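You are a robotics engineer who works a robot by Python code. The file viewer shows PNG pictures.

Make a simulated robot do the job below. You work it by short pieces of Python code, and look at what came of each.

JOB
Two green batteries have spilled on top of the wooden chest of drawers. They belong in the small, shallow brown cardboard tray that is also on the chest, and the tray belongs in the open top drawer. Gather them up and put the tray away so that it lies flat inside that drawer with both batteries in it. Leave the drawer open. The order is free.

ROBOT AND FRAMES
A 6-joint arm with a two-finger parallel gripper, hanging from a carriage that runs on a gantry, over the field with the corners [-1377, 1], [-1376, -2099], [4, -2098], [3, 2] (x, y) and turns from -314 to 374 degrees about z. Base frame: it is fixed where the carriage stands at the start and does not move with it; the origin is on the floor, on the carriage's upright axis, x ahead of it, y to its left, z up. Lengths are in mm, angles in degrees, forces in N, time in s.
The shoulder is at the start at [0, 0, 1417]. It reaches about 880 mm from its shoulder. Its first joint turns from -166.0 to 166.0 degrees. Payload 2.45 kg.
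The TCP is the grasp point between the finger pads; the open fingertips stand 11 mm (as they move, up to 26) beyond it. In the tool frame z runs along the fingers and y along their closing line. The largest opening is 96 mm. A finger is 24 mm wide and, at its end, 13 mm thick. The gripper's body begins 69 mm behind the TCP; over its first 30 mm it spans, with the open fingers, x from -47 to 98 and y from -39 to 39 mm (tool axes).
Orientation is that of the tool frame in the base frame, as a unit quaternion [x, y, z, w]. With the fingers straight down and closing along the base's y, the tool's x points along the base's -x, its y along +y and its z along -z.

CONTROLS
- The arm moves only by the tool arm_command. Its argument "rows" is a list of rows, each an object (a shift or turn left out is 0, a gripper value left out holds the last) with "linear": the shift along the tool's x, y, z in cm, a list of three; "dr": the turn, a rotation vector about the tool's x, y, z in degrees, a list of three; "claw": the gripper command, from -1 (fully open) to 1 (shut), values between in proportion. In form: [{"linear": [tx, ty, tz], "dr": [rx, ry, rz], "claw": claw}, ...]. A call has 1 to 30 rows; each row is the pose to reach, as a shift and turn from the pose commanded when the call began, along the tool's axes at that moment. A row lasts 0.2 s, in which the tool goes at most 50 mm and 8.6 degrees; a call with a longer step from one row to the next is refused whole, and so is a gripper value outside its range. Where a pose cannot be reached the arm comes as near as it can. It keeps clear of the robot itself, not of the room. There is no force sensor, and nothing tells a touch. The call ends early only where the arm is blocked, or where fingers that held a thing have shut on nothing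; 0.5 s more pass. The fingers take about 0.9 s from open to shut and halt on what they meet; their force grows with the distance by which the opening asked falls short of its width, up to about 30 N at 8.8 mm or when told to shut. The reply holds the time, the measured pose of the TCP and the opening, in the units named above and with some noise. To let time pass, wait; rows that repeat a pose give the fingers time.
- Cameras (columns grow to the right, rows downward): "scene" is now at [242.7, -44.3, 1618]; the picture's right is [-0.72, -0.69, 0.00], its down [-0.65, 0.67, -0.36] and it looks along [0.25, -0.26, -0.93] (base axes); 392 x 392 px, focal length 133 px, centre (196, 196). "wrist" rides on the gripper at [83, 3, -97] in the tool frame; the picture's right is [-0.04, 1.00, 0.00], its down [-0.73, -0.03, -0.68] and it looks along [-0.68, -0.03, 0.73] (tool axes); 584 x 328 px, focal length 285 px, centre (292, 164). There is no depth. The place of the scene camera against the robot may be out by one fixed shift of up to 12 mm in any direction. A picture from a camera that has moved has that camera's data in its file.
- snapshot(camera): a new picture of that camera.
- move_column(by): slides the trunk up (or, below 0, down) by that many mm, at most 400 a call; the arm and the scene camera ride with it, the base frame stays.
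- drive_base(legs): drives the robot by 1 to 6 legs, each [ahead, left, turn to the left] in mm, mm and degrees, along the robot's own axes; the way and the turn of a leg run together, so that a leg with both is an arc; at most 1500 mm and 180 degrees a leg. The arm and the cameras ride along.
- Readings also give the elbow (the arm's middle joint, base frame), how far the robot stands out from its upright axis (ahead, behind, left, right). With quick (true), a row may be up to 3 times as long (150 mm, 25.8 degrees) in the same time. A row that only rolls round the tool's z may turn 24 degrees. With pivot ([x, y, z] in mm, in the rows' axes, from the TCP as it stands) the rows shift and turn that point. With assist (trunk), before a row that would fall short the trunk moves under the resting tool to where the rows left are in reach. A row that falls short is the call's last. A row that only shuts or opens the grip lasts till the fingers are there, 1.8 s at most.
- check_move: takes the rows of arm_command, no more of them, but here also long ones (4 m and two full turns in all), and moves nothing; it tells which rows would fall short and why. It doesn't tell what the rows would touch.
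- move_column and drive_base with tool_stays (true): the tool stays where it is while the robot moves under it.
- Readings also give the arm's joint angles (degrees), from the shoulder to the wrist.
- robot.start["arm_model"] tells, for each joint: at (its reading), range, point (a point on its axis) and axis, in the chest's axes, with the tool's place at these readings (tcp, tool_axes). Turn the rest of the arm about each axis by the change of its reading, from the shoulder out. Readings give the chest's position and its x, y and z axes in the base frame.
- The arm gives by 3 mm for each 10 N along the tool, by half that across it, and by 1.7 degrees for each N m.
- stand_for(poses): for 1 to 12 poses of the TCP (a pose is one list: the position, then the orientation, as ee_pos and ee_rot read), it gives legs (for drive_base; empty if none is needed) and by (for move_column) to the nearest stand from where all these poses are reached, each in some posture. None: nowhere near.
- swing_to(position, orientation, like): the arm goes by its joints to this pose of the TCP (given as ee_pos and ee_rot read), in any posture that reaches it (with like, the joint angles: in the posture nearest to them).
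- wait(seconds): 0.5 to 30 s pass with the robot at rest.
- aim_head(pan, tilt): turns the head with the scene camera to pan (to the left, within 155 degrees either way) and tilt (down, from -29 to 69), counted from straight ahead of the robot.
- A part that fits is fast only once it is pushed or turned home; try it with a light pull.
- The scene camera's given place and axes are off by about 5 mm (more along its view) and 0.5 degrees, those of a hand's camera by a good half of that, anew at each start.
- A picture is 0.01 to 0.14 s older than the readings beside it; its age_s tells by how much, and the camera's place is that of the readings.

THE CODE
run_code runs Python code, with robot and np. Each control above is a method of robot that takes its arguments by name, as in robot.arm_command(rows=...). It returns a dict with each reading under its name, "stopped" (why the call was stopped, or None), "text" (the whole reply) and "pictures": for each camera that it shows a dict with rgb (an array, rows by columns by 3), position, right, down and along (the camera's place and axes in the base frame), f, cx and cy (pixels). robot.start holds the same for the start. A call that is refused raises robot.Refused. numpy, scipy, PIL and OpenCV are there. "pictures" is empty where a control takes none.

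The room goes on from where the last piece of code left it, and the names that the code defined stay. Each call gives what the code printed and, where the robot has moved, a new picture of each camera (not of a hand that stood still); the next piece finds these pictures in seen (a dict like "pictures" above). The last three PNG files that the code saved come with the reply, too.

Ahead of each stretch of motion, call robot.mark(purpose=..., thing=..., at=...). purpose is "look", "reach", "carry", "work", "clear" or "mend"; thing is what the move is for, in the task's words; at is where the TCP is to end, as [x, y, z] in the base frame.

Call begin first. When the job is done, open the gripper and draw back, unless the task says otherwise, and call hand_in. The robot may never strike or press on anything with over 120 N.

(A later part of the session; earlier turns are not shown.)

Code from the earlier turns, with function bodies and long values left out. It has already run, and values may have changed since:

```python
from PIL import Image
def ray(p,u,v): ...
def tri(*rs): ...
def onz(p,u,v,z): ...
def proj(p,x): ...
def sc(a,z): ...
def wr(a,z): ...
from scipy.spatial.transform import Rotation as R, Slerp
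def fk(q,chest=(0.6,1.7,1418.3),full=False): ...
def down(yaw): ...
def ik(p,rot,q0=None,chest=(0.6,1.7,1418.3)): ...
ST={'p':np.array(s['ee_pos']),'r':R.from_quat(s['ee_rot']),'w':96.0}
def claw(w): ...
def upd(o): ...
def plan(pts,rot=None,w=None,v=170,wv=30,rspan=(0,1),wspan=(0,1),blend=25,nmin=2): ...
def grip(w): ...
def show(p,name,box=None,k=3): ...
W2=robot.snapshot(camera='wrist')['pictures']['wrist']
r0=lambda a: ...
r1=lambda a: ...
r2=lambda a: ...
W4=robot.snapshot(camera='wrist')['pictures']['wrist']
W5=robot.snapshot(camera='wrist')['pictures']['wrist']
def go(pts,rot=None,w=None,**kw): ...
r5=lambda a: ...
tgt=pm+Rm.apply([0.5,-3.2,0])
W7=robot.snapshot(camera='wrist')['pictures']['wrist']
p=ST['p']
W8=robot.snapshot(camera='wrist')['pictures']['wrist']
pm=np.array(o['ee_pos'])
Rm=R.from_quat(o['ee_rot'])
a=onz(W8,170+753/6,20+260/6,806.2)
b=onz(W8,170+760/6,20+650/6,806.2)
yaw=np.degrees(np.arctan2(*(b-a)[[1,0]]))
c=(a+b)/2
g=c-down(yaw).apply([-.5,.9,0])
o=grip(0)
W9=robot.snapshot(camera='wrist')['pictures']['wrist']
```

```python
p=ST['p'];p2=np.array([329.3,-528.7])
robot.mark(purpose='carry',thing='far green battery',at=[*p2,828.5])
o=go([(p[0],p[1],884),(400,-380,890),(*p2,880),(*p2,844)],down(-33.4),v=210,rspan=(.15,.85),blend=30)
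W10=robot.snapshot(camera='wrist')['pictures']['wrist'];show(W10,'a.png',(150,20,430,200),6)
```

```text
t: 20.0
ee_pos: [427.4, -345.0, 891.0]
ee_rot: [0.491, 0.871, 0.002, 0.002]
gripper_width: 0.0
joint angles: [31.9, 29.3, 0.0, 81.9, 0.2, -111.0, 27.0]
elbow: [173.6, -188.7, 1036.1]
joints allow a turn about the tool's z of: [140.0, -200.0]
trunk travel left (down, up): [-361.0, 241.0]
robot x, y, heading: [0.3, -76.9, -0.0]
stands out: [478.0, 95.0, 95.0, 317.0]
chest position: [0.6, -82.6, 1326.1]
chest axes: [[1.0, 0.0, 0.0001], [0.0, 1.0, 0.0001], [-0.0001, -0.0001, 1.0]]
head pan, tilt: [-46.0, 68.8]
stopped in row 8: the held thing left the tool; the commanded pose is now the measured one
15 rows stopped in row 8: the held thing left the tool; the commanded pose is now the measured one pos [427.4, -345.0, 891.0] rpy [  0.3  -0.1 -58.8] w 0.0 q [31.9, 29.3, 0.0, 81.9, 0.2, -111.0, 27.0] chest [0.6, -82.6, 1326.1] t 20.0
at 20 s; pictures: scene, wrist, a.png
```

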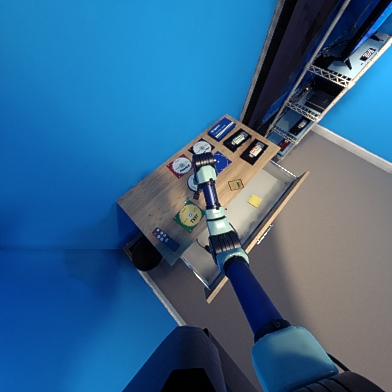

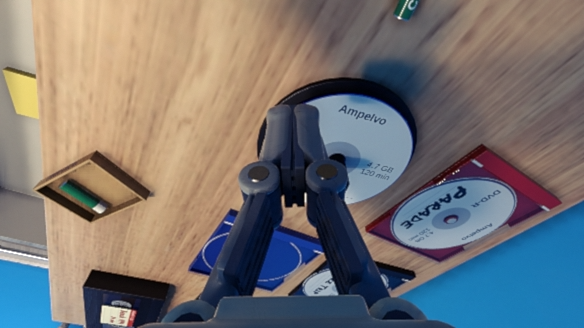

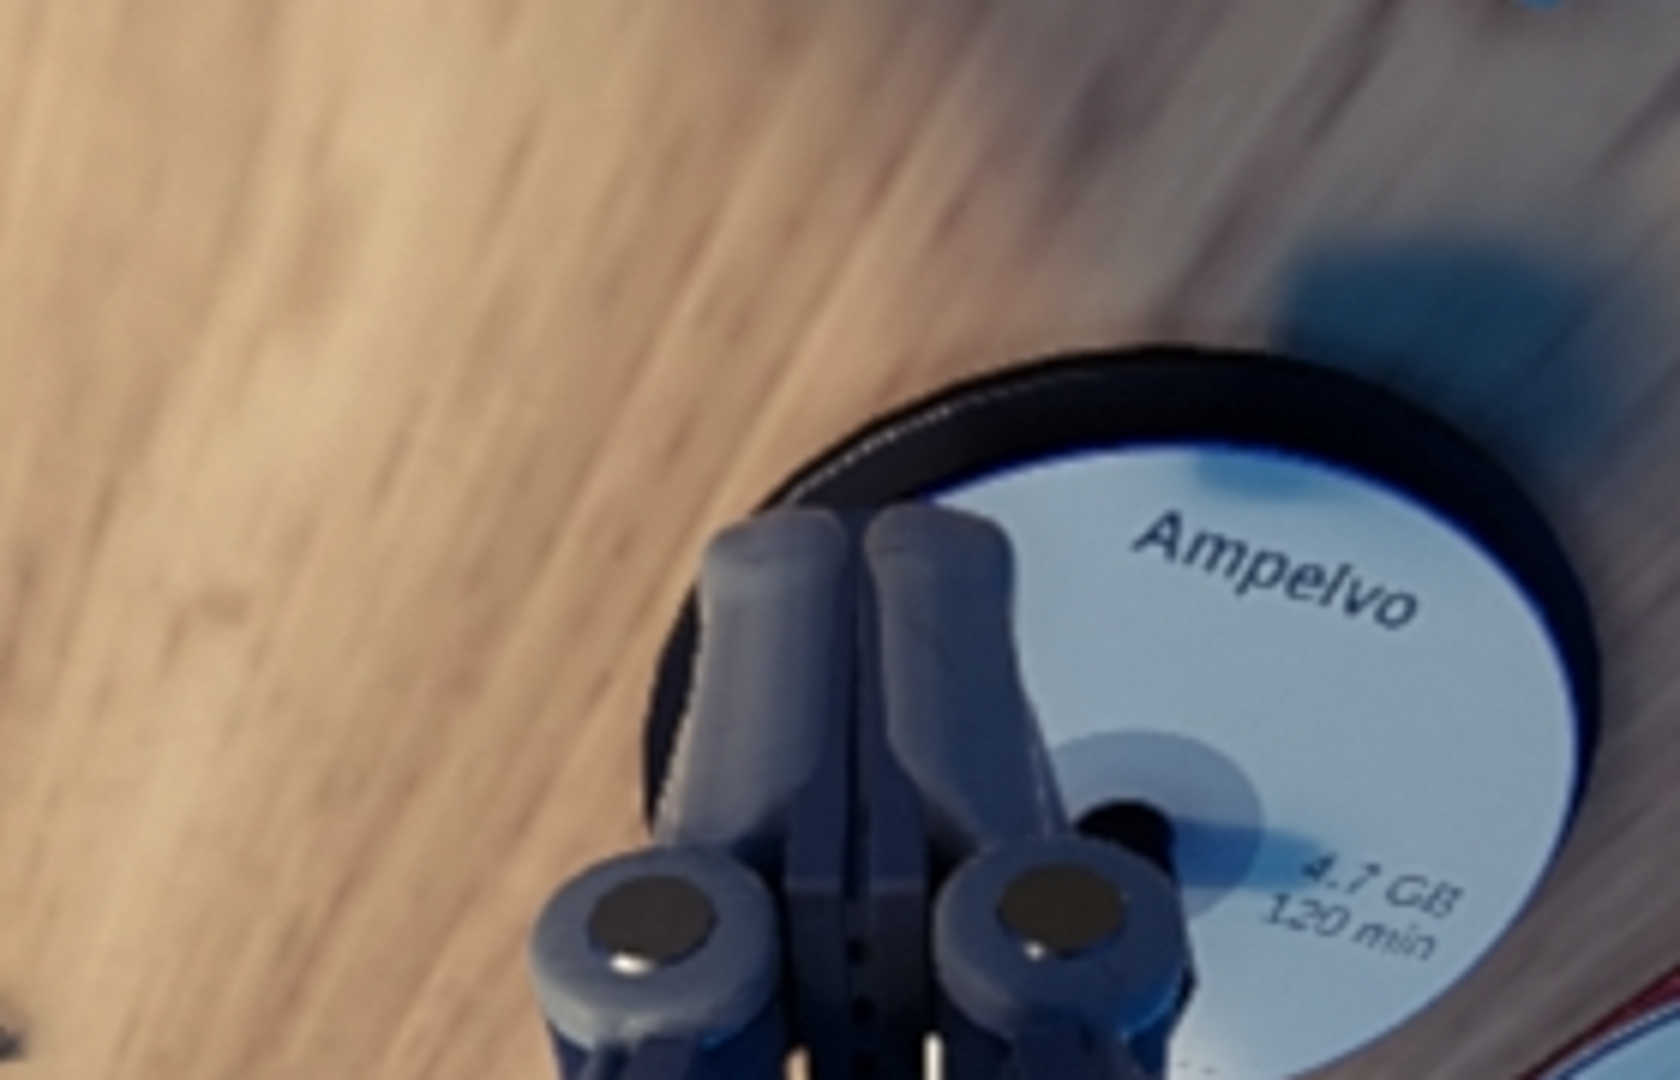

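```python
S10=seen['scene'];W10=seen['wrist']
print('bat',onz(W10,402,17,806),onz(W10,409,0,806))
show(S10,'a.png',(130,150,260,250),10)
show(W10,'b.png',(340,0,470,70),10)
q=lambda W,a:ray(W,170+a[0]/6,20+a[1]/6)
print('pos end',tri(q(W8,(753,260)),q(W9,(730,380))),'neg',tri(q(W8,(760,671)),q(W9,(747,853))))
print('cd corner',tri(ray(W8,168,170.5),ray(W9,144,205.5)),tri(ray(W8,168,170.5),ray(W9,144,205.5),ray(W2,1180/3,775/3)))
ims=[np.array(Image.fromarray((255*(W['rgb']/255.)**.55).astype('uint8')).crop((245,70,345,180)).resize((600,660),Image.BICUBIC)) for W in (W4,W5,W9)]
Image.fromarray(np.hstack(ims)).save('c.png')
```

```text
bat [ 468.7 -288.2  806. ] [ 465.8 -279.6  806. ]
pos end (array([ 538.2, -201.1,  781.6]), [0.6, 0.6]) neg (array([ 543.7, -244.2,  796.6]), [0.5, 0.5])
cd corner (array([ 451.6, -279.5,  808.4]), [0.9, 0.9]) (array([ 452.5, -276.5,  810.5]), [1.6, 0.3, 1.3])
at 20 s; pictures: a.png, b.png, c.png
```

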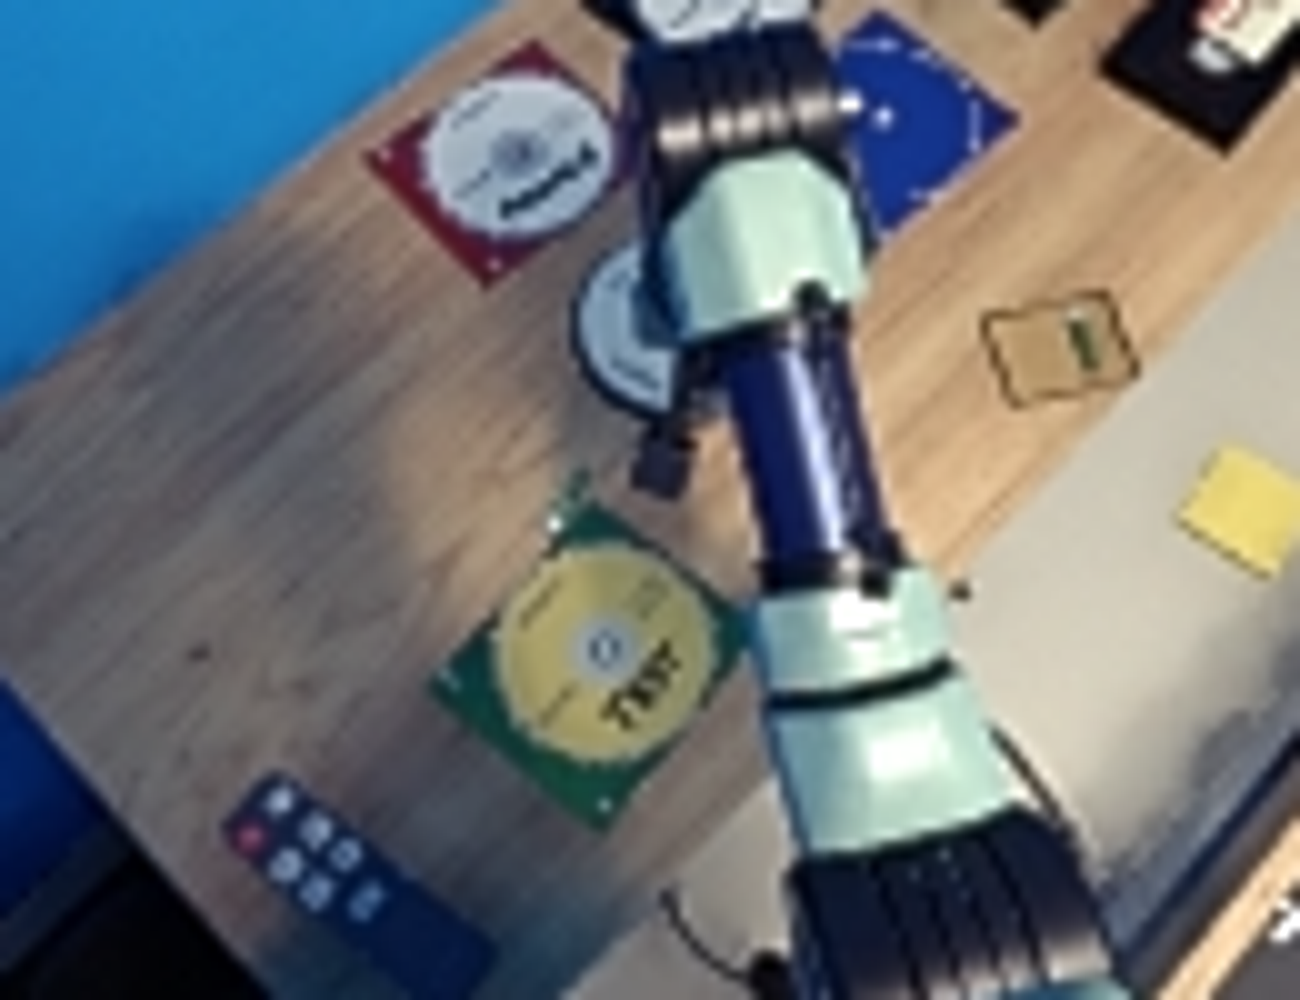

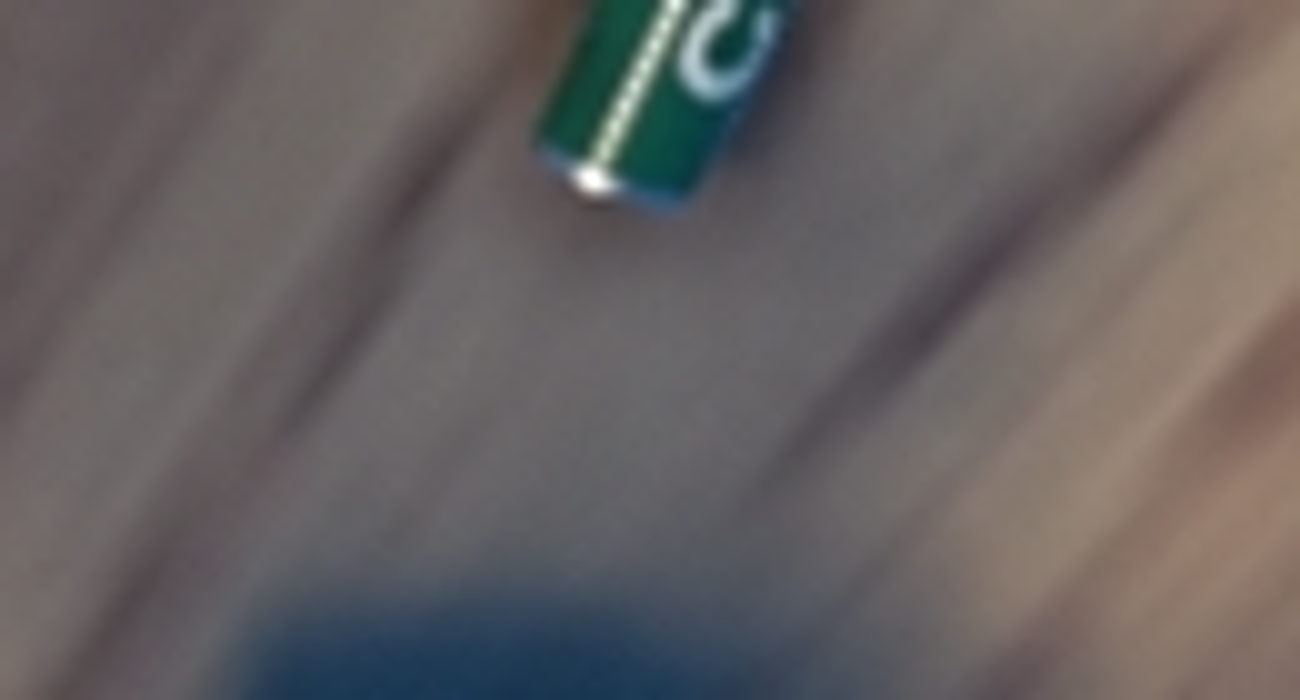

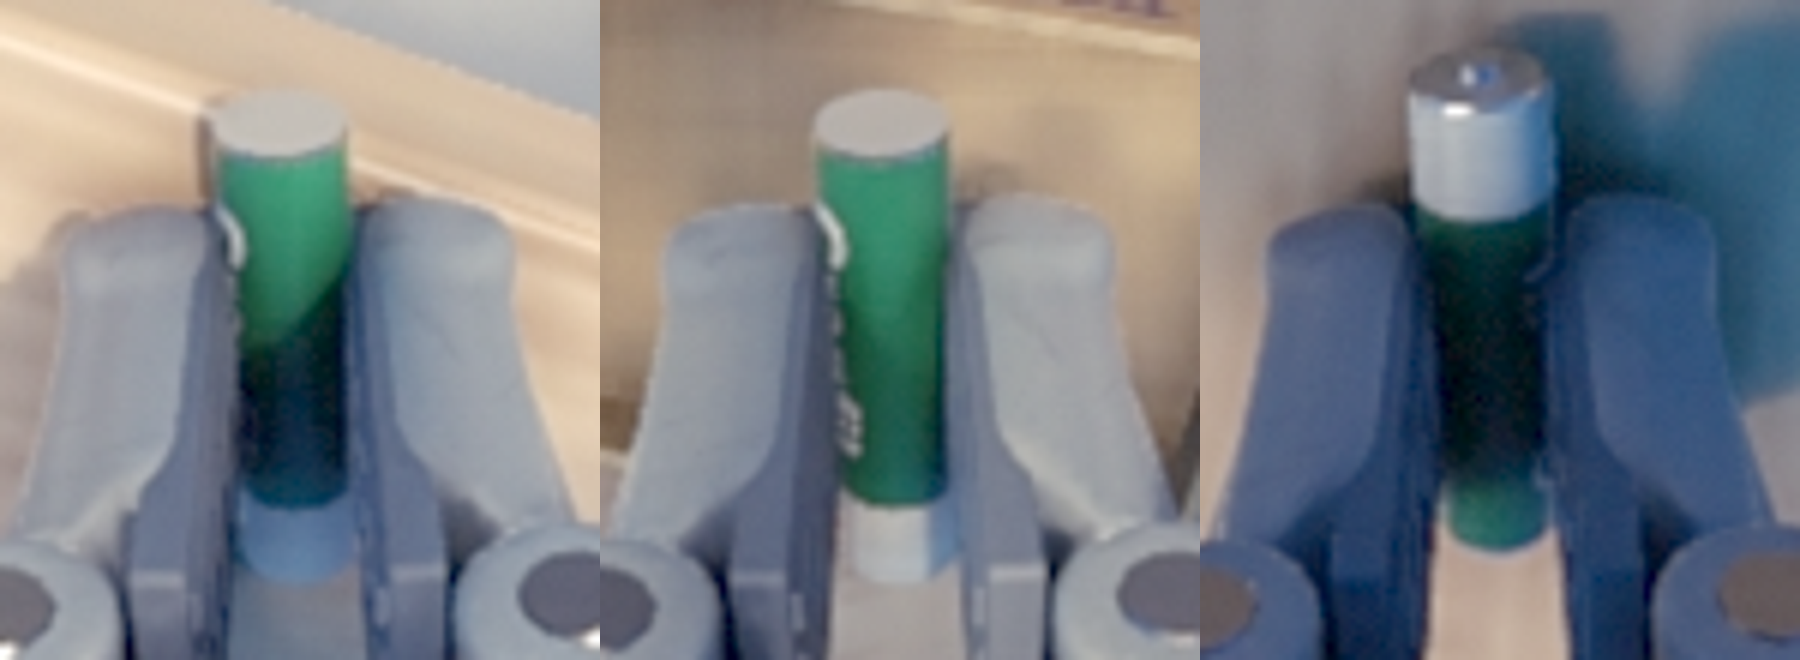

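```python
def showg(p,name,box,k,g=.7):
    im=Image.fromarray((255*(p['rgb']/255.)**g).astype('uint8')).crop(box)
    im.resize((im.width*k,im.height*k),Image.BICUBIC).save(name)
showg(W8,'a.png',(60,0,220,190),6);showg(W9,'b.png',(20,0,200,220),6);showg(W2,'c.png',(384,165,584,285),8)
```

```text
at 20 s; pictures: a.png, b.png, c.png
```

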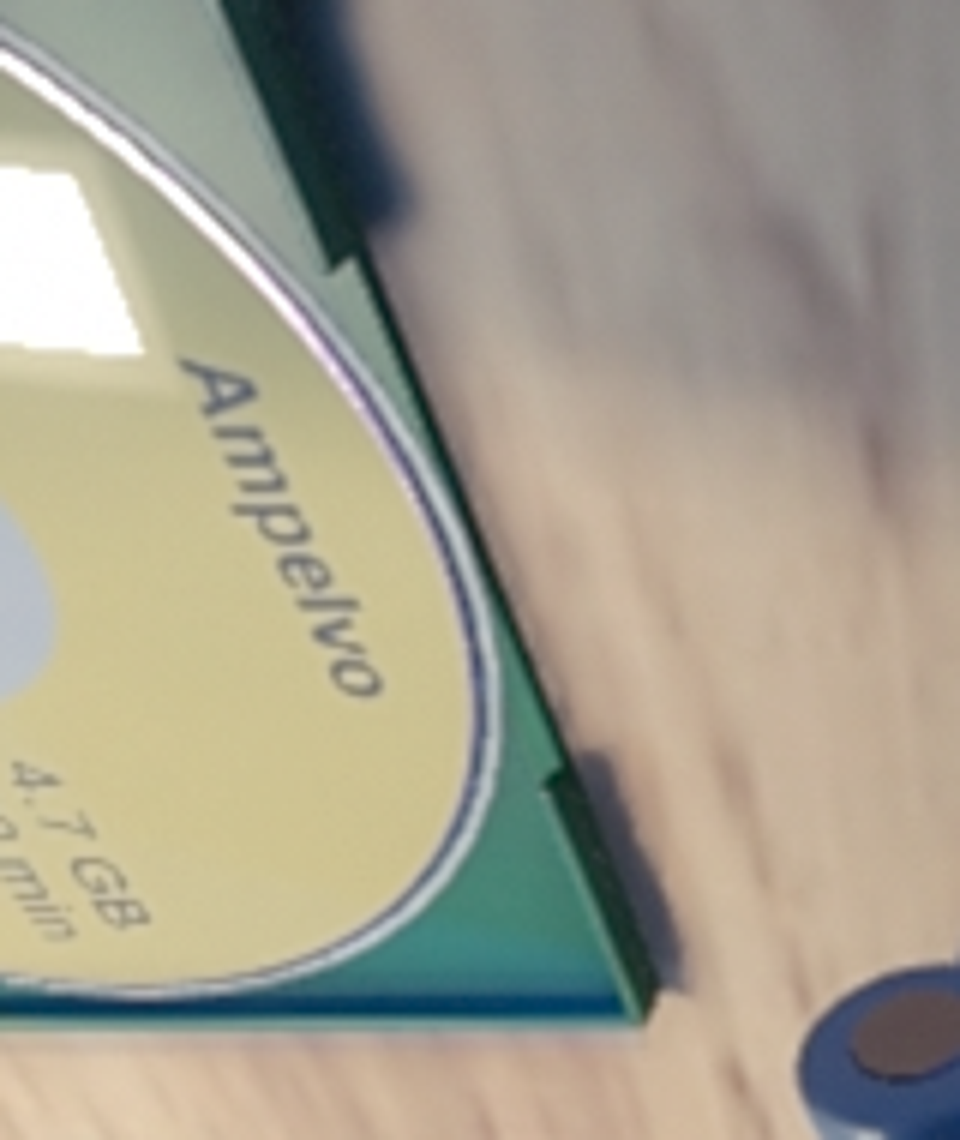

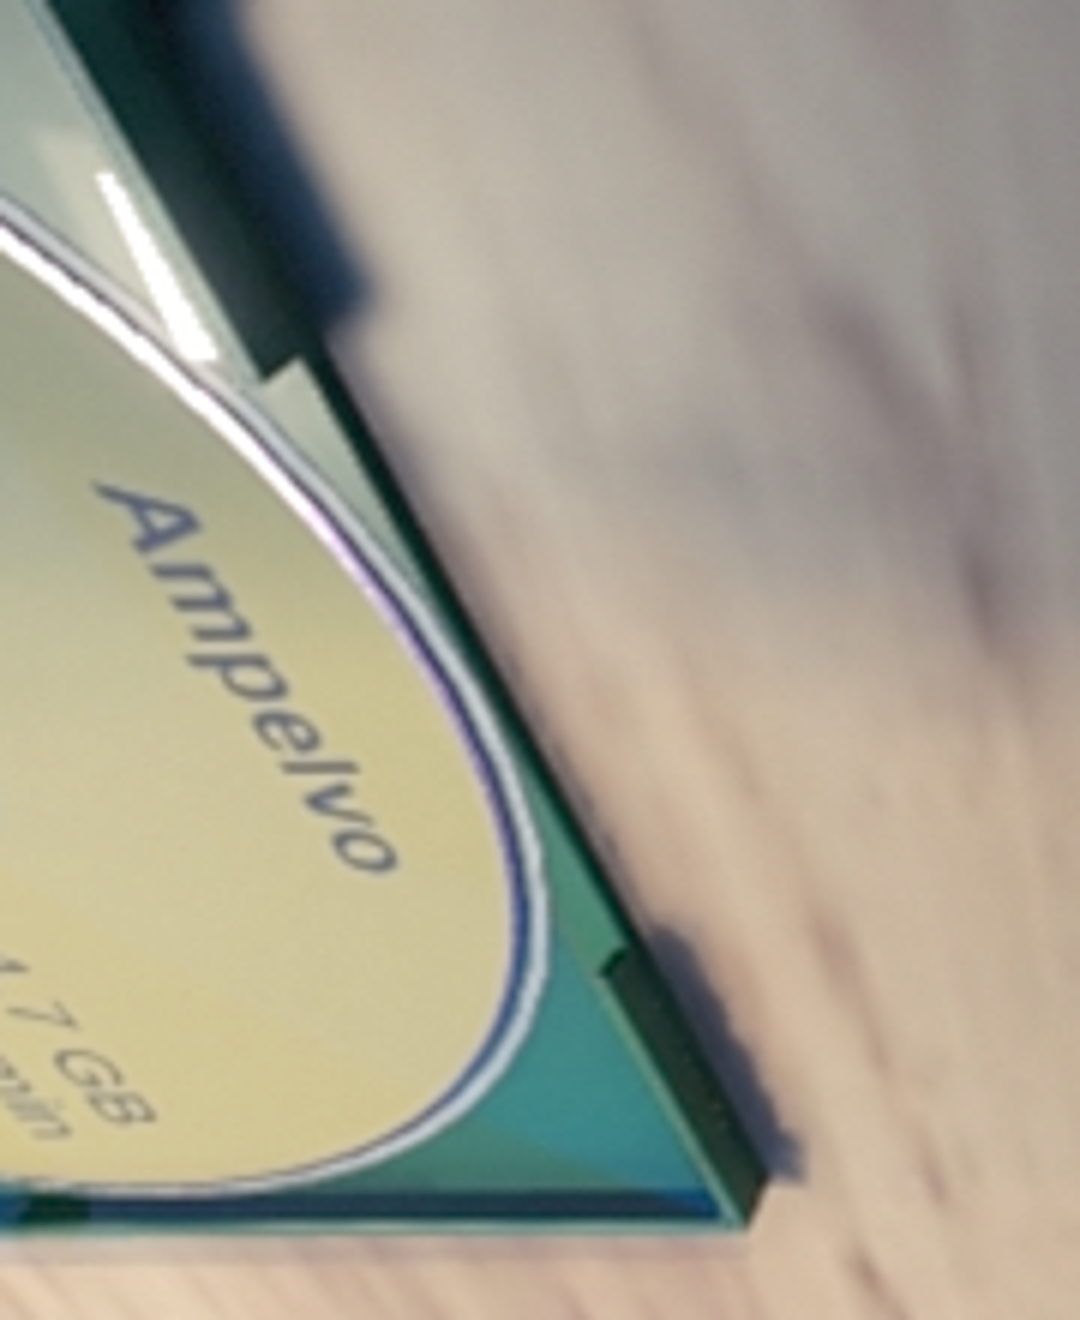

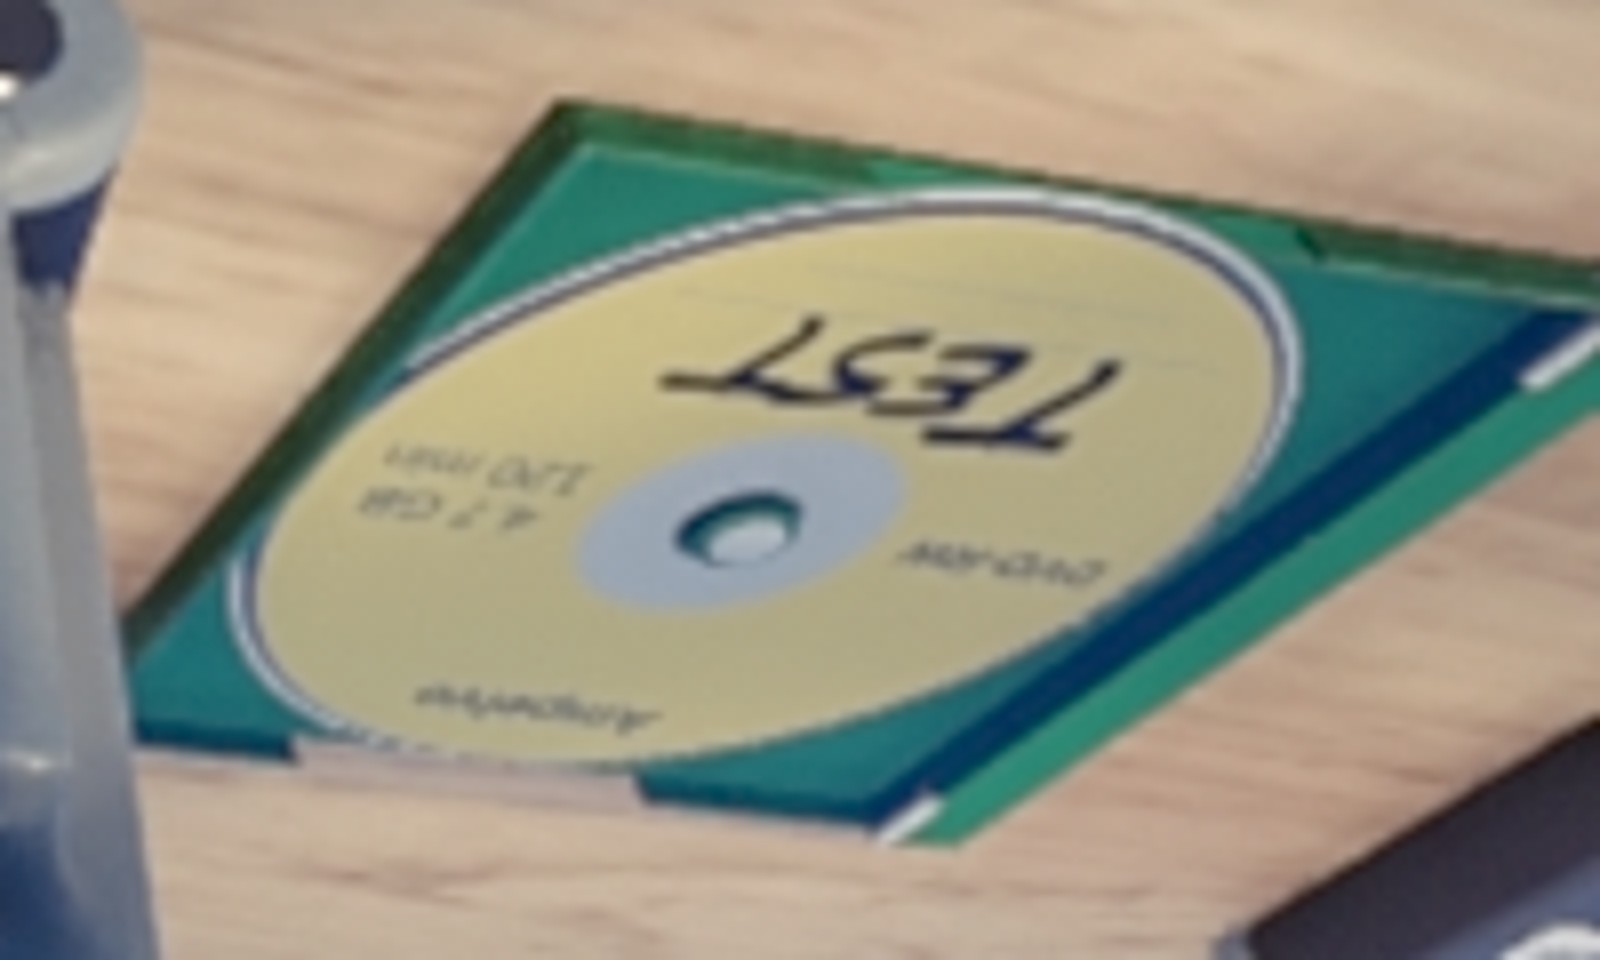

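```python
robot.mark(purpose='mend',thing='dropped green battery',at=[469,-288,824.5])
o=go([(468,-287,872),(468,-287,852)],down(-72),22,v=130,rspan=(0,.8),wspan=(0,.6))
W11=robot.snapshot(camera='wrist')['pictures']['wrist'];showg(W11,'a.png',(170,0,400,170),7)
```

```text
5 rows None pos [469.3, -290.3, 851.2] rpy [  0.   0. -72.] w 22.1 q [24.0, 30.0, 0.0, 73.1, 0.1, -103.2, 48.0] chest [0.5, -82.8, 1326.1] t 21.8
at 22 s; pictures: scene, wrist, a.png
```

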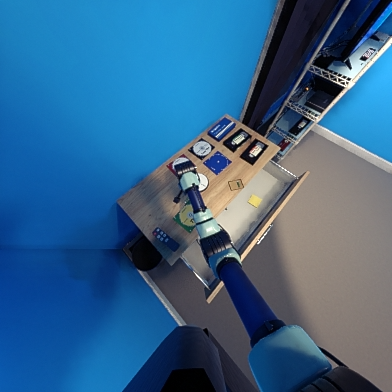

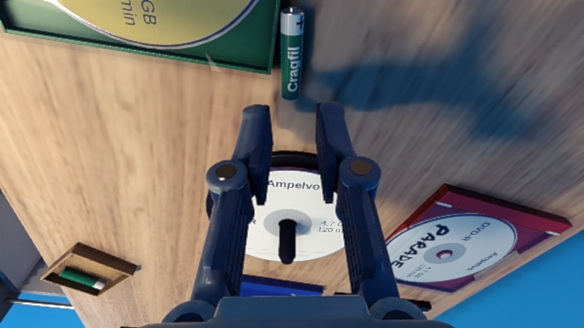

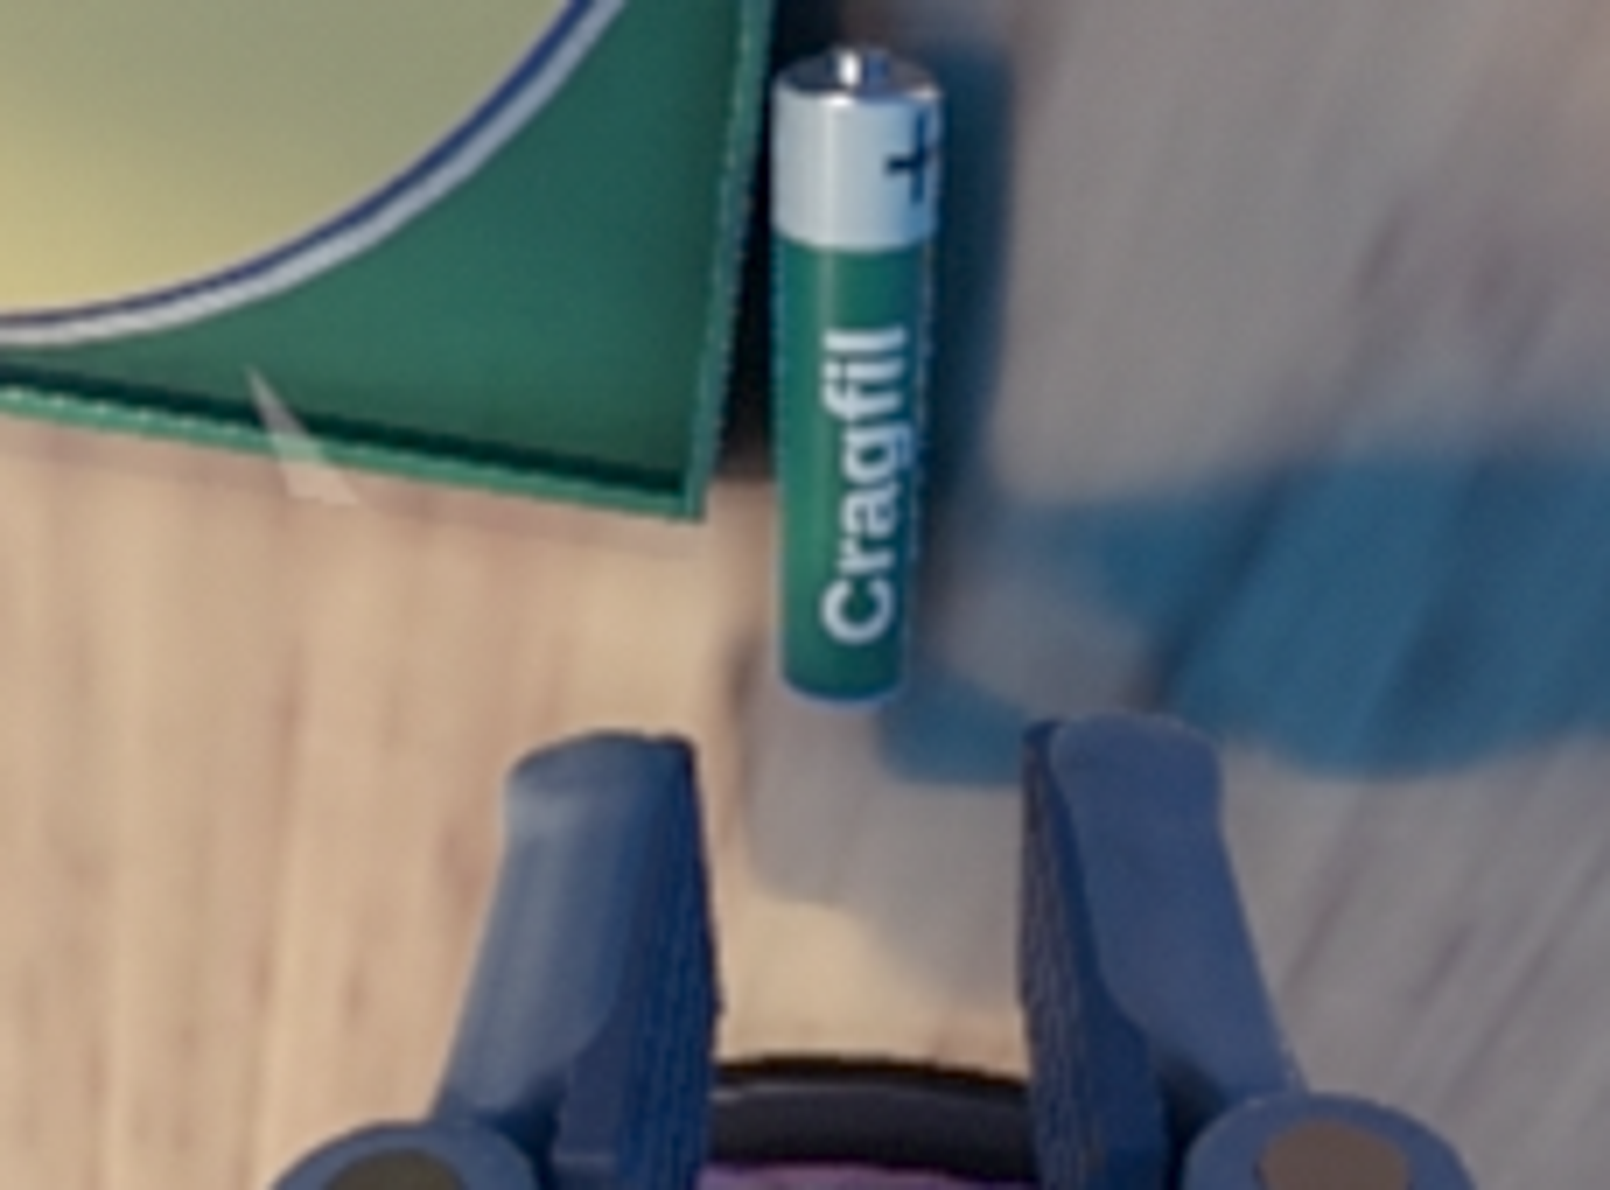

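```python
pm=np.array(o['ee_pos']);Rm=R.from_quat(o['ee_rot'])
for zt in(801,803):
  for k,a,z in [('pos',(858,85),5.2),('neg',(843,684),5.2),('corner',(703,521),10),('edge',(300,448),10),('spindle',(860,1057),0),('l',(776,400),5.2),('r',(924,400),5.2)]:
    x=onz(W11,170+a[0]/7,a[1]/7,zt+z);print(zt,k,x,Rm.inv().apply(x-pm).round(1))
print(tri(ray(W11,170+703/7,521/7),ray(W8,60+645/6,1028/6),ray(W9,20+745/6,1230/6)))
print(tri(ray(W11,170+843/7,684/7),ray(W10,340+61,17.8)))
```

```text
801 pos [ 456.  -247.3  806.2] [45.   0.6 45. ]
801 neg [ 466.7 -289.5  806.2] [ 1.6 -2.2 45. ]
801 corner [ 452.7 -276.8  811. ] [ 18.  -11.6  40.2]
801 edge [ 424.2 -279.2  811. ] [ 24.5 -39.5  40.2]
801 spindle [ 479.8 -330.6  801. ] [-41.6  -2.5  50.2]
801 l [ 456.  -268.8  806.2] [24.6 -6.  45. ]
801 r [ 466.2 -265.9  806.2] [24.2  4.6 45. ]
803 pos [ 455.9 -246.8  808.2] [45.5  0.7 43. ]
803 neg [ 466.4 -288.4  808.2] [ 2.7 -2.2 43. ]
803 corner [ 452.6 -275.9  813. ] [ 18.9 -11.4  38.2]
803 edge [ 424.5 -278.2  813. ] [ 25.3 -38.9  38.2]
803 spindle [ 479.3 -329.   803. ] [-39.9  -2.4  48.2]
803 l [ 455.8 -267.9  808.2] [25.5 -5.9 43. ]
803 r [ 465.9 -265.1  808.2] [25.   4.5 43. ]
(array([ 452.7, -277.3,  810.4]), [0.2, 1.3, 1.1])
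(array([ 466.7, -288.3,  808.9]), [0.5, 0.5])
at 22 s; pictures: none, as the robot has not moved
```

```python
ST['p']=pm.copy()
rb=down(-75.8);neg=np.array([466.7,-289.5,824.5])
g=neg+rb.apply([0.7,-.9,0])
robot.mark(purpose='mend',thing='dropped green battery',at=[float(x) for x in g])
o=go([g+[0,0,15],g],rb,v=50,rspan=(0,.5))
W12=robot.snapshot(camera='wrist')['pictures']['wrist'];showg(W12,'a.png',(170,0,400,190),6)
```

```text
4 rows None pos [465.8, -288.7, 826.1] rpy [ -0.1   0.1 -75.8] w 22.1 q [24.0, 28.9, 0.0, 70.4, 0.1, -99.3, 51.8] chest [0.5, -82.7, 1326.2] t 22.9
at 23 s; pictures: scene, wrist, a.png
```

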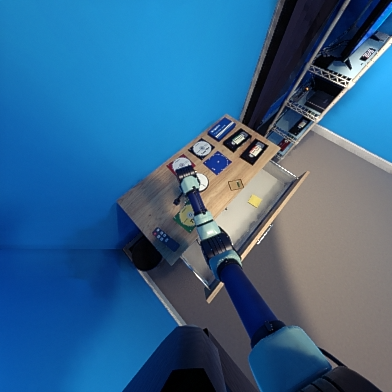

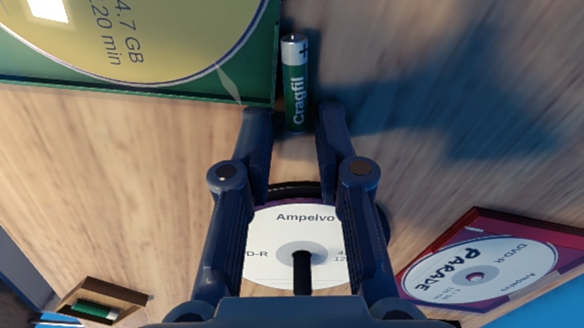

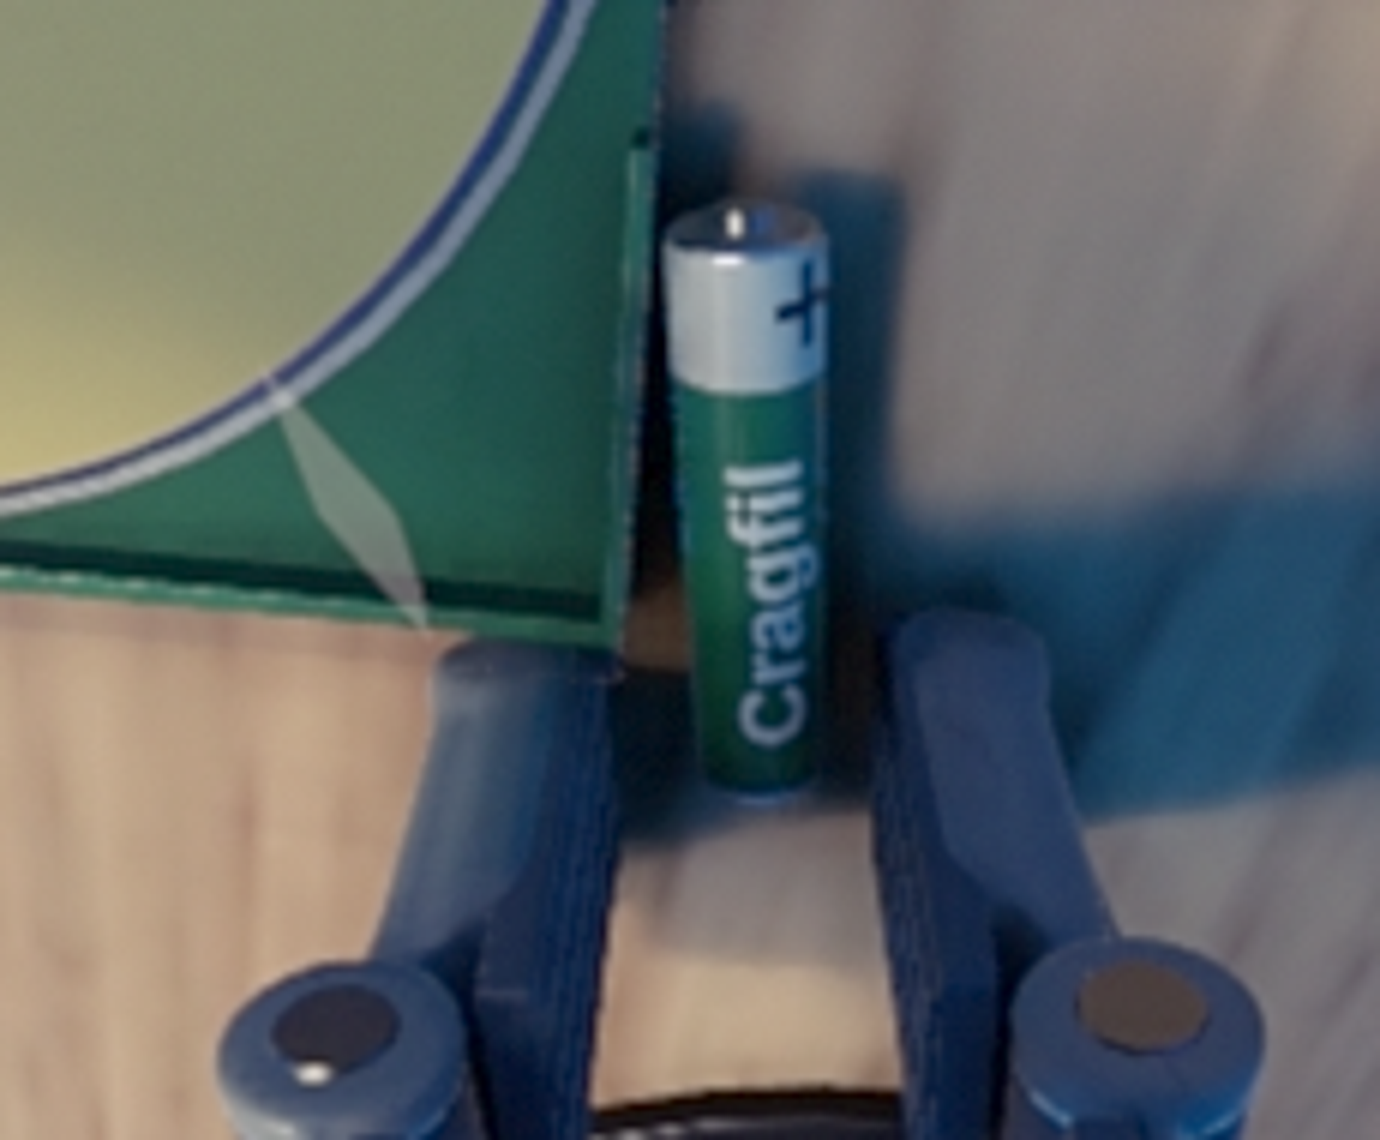

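```python
pm=np.array(o['ee_pos']);Rm=R.from_quat(o['ee_rot'])
for zt in(799,801,803):
  X={}
  for k,a,z in [('pos',(746,236),5.2),('neg',(762,780),5.2),('l',(672,390),5.2),('r',(826,385),5.2)]:
    X[k]=Rm.inv().apply(onz(W12,170+a[0]/6,a[1]/6,zt+z)-pm).round(1)
  print(zt,X,np.linalg.norm(X['pos']-X['neg']),np.linalg.norm(X['l']-X['r']))
print(tri(ray(W11,170+703/7,521/7),ray(W12,170+621/6,648/6)),tri(ray(W11,170+858/7,250/7),ray(W12,170+748/6,395/6)))
showg(W12,'a.png',(230,70,370,170),10,.45)
```

```text
799 {'pos': array([40.4,  2.1, 22. ]), 'neg': array([-5. ,  2. , 21.9]), 'l': array([29.8, -3.6, 22. ]), 'r': array([29.7,  7.6, 21.9])} 45.40022026378286 11.200892821556682
801 {'pos': array([41. ,  2.2, 20. ]), 'neg': array([-3.5,  1.9, 19.9]), 'l': array([30.7, -3.4, 20. ]), 'r': array([30.6,  7.5, 19.9])} 44.501123581320954 10.900917392586736
803 {'pos': array([41.7,  2.1, 18. ]), 'neg': array([-2.1,  2. , 17.9]), 'l': array([31.6, -3.3, 18. ]), 'r': array([31.4,  7.4, 17.9])} 43.80022830990725 10.70233619356073
(array([ 453. , -271.6,  822.1]), [0.9, 0.9]) (array([ 457.8, -251.6,  823.7]), [0.7, 0.7])
at 23 s; pictures: a.png
```

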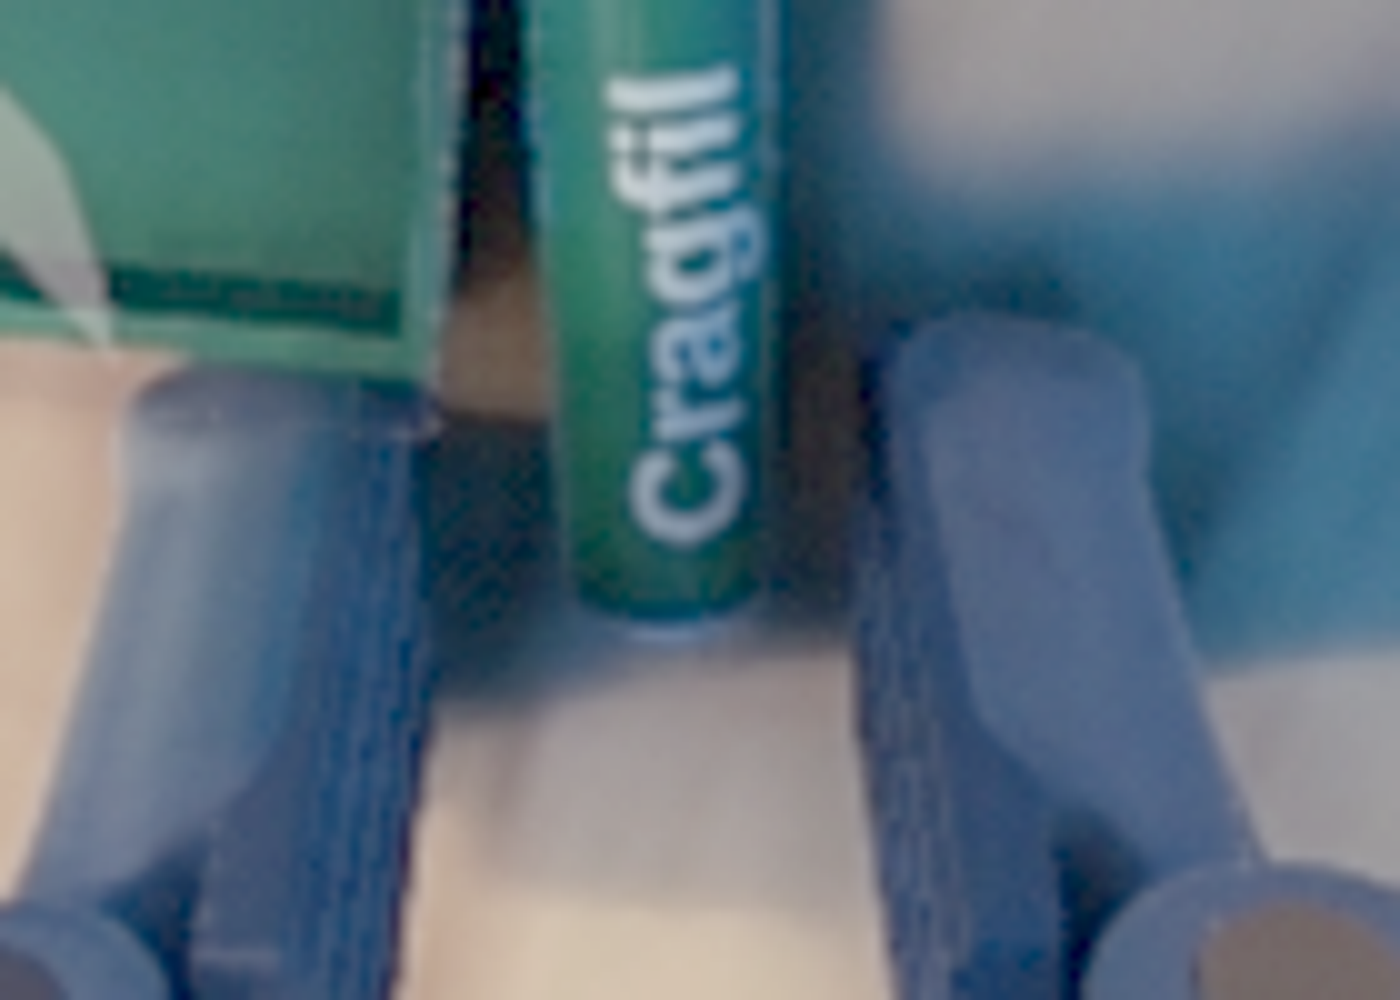

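```python
robot.mark(purpose='mend',thing='dropped green battery',at=[float(x) for x in ST['p']+rb.apply([-22,2,0])])
o=grip(0)
if 8<o['gripper_width']<12:
    o=go([ST['p']+rb.apply([-22,2,-1])],v=45)
W13=robot.snapshot(camera='wrist')['pictures']['wrist'];showg(W13,'a.png',(170,0,400,190),6,.55)
```

```text
None pos [465.6, -289.1, 826.2] rpy [  0.1   0.1 -75.9] w 10.0 q [24.0, 29.0, 0.0, 70.2, 0.1, -99.2, 51.9] chest [0.7, -82.7, 1326.1] t 23.7
4 rows None pos [472.4, -308.6, 825.8] rpy [  0.1   0.2 -75.9] w 10.0 q [25.7, 31.9, 0.0, 65.2, 0.0, -97.2, 50.2] chest [0.6, -82.8, 1326.0] t 24.9
at 25 s; pictures: scene, wrist, a.png
```

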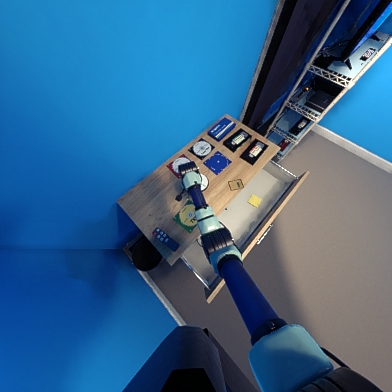

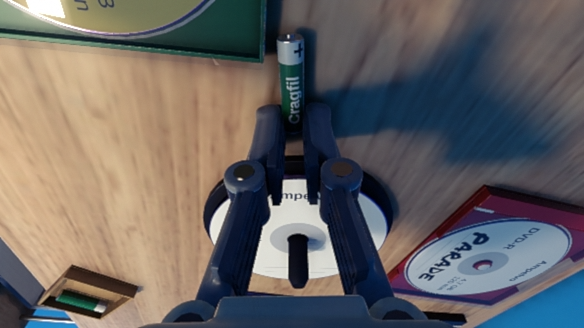

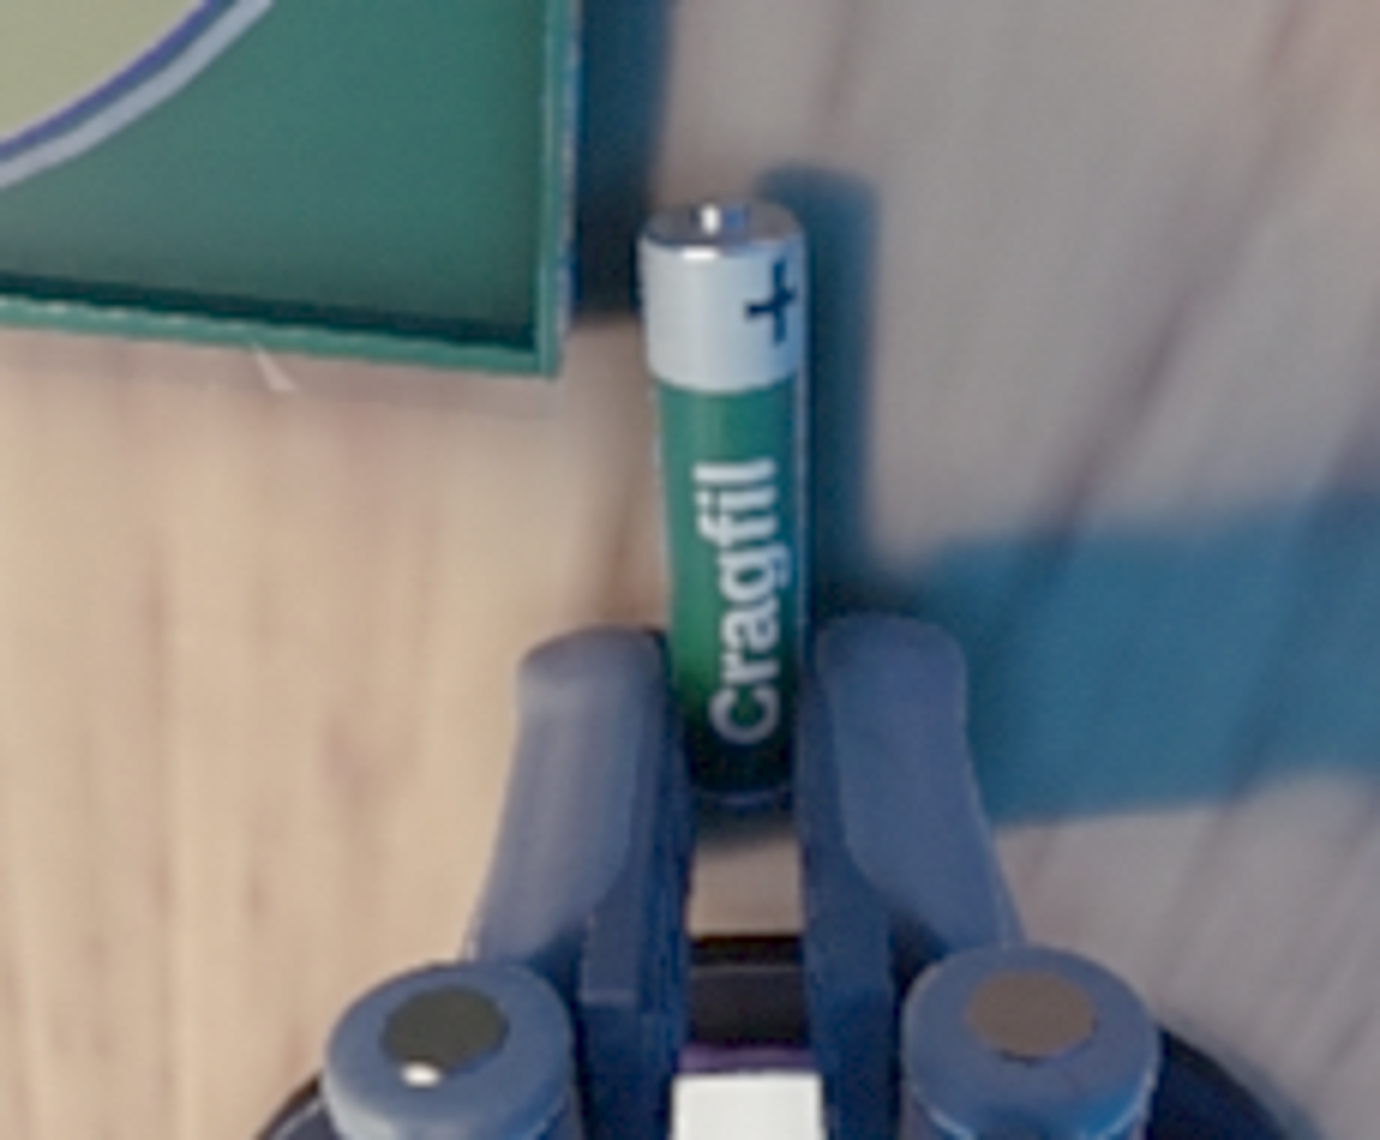

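```python
pm=np.array(o['ee_pos']);Rm=R.from_quat(o['ee_rot'])
cx=Rm.inv().apply(onz(W13,170+558/6,377/6,810.5)-pm);print(cx)
sh=min(18.5,cx[0]-14.5)
tg=ST['p']+rb.apply([sh,0,1.2])
robot.mark(purpose='mend',thing='dropped green battery',at=[float(x) for x in tg])
o=grip(18)
o=go([tg],v=45)
o=grip(0)
W14=robot.snapshot(camera='wrist')['pictures']['wrist'];showg(W14,'a.png',(170,20,450,200),6,.55)
```

```text
[34.13936872 -9.8144037  15.41917584]
None pos [472.2, -308.7, 826.1] rpy [  0.1   0.1 -75.9] w 18.0 q [25.7, 31.9, 0.0, 65.3, 0.0, -97.3, 50.2] chest [0.5, -82.8, 1326.1] t 25.4
3 rows None pos [467.7, -292.7, 827.2] rpy [ -0.   -0.2 -75.8] w 17.4 q [24.1, 29.6, 0.0, 69.3, -0.1, -98.7, 51.7] chest [0.7, -83.2, 1326.1] t 26.4
None pos [466.4, -291.2, 826.5] rpy [ -0.1  -0.2 -75.8] w 10.0 q [24.0, 29.4, 0.0, 69.5, -0.2, -98.8, 51.7] chest [0.5, -82.8, 1326.1] t 27.2
at 27 s; pictures: scene, wrist, a.png
```

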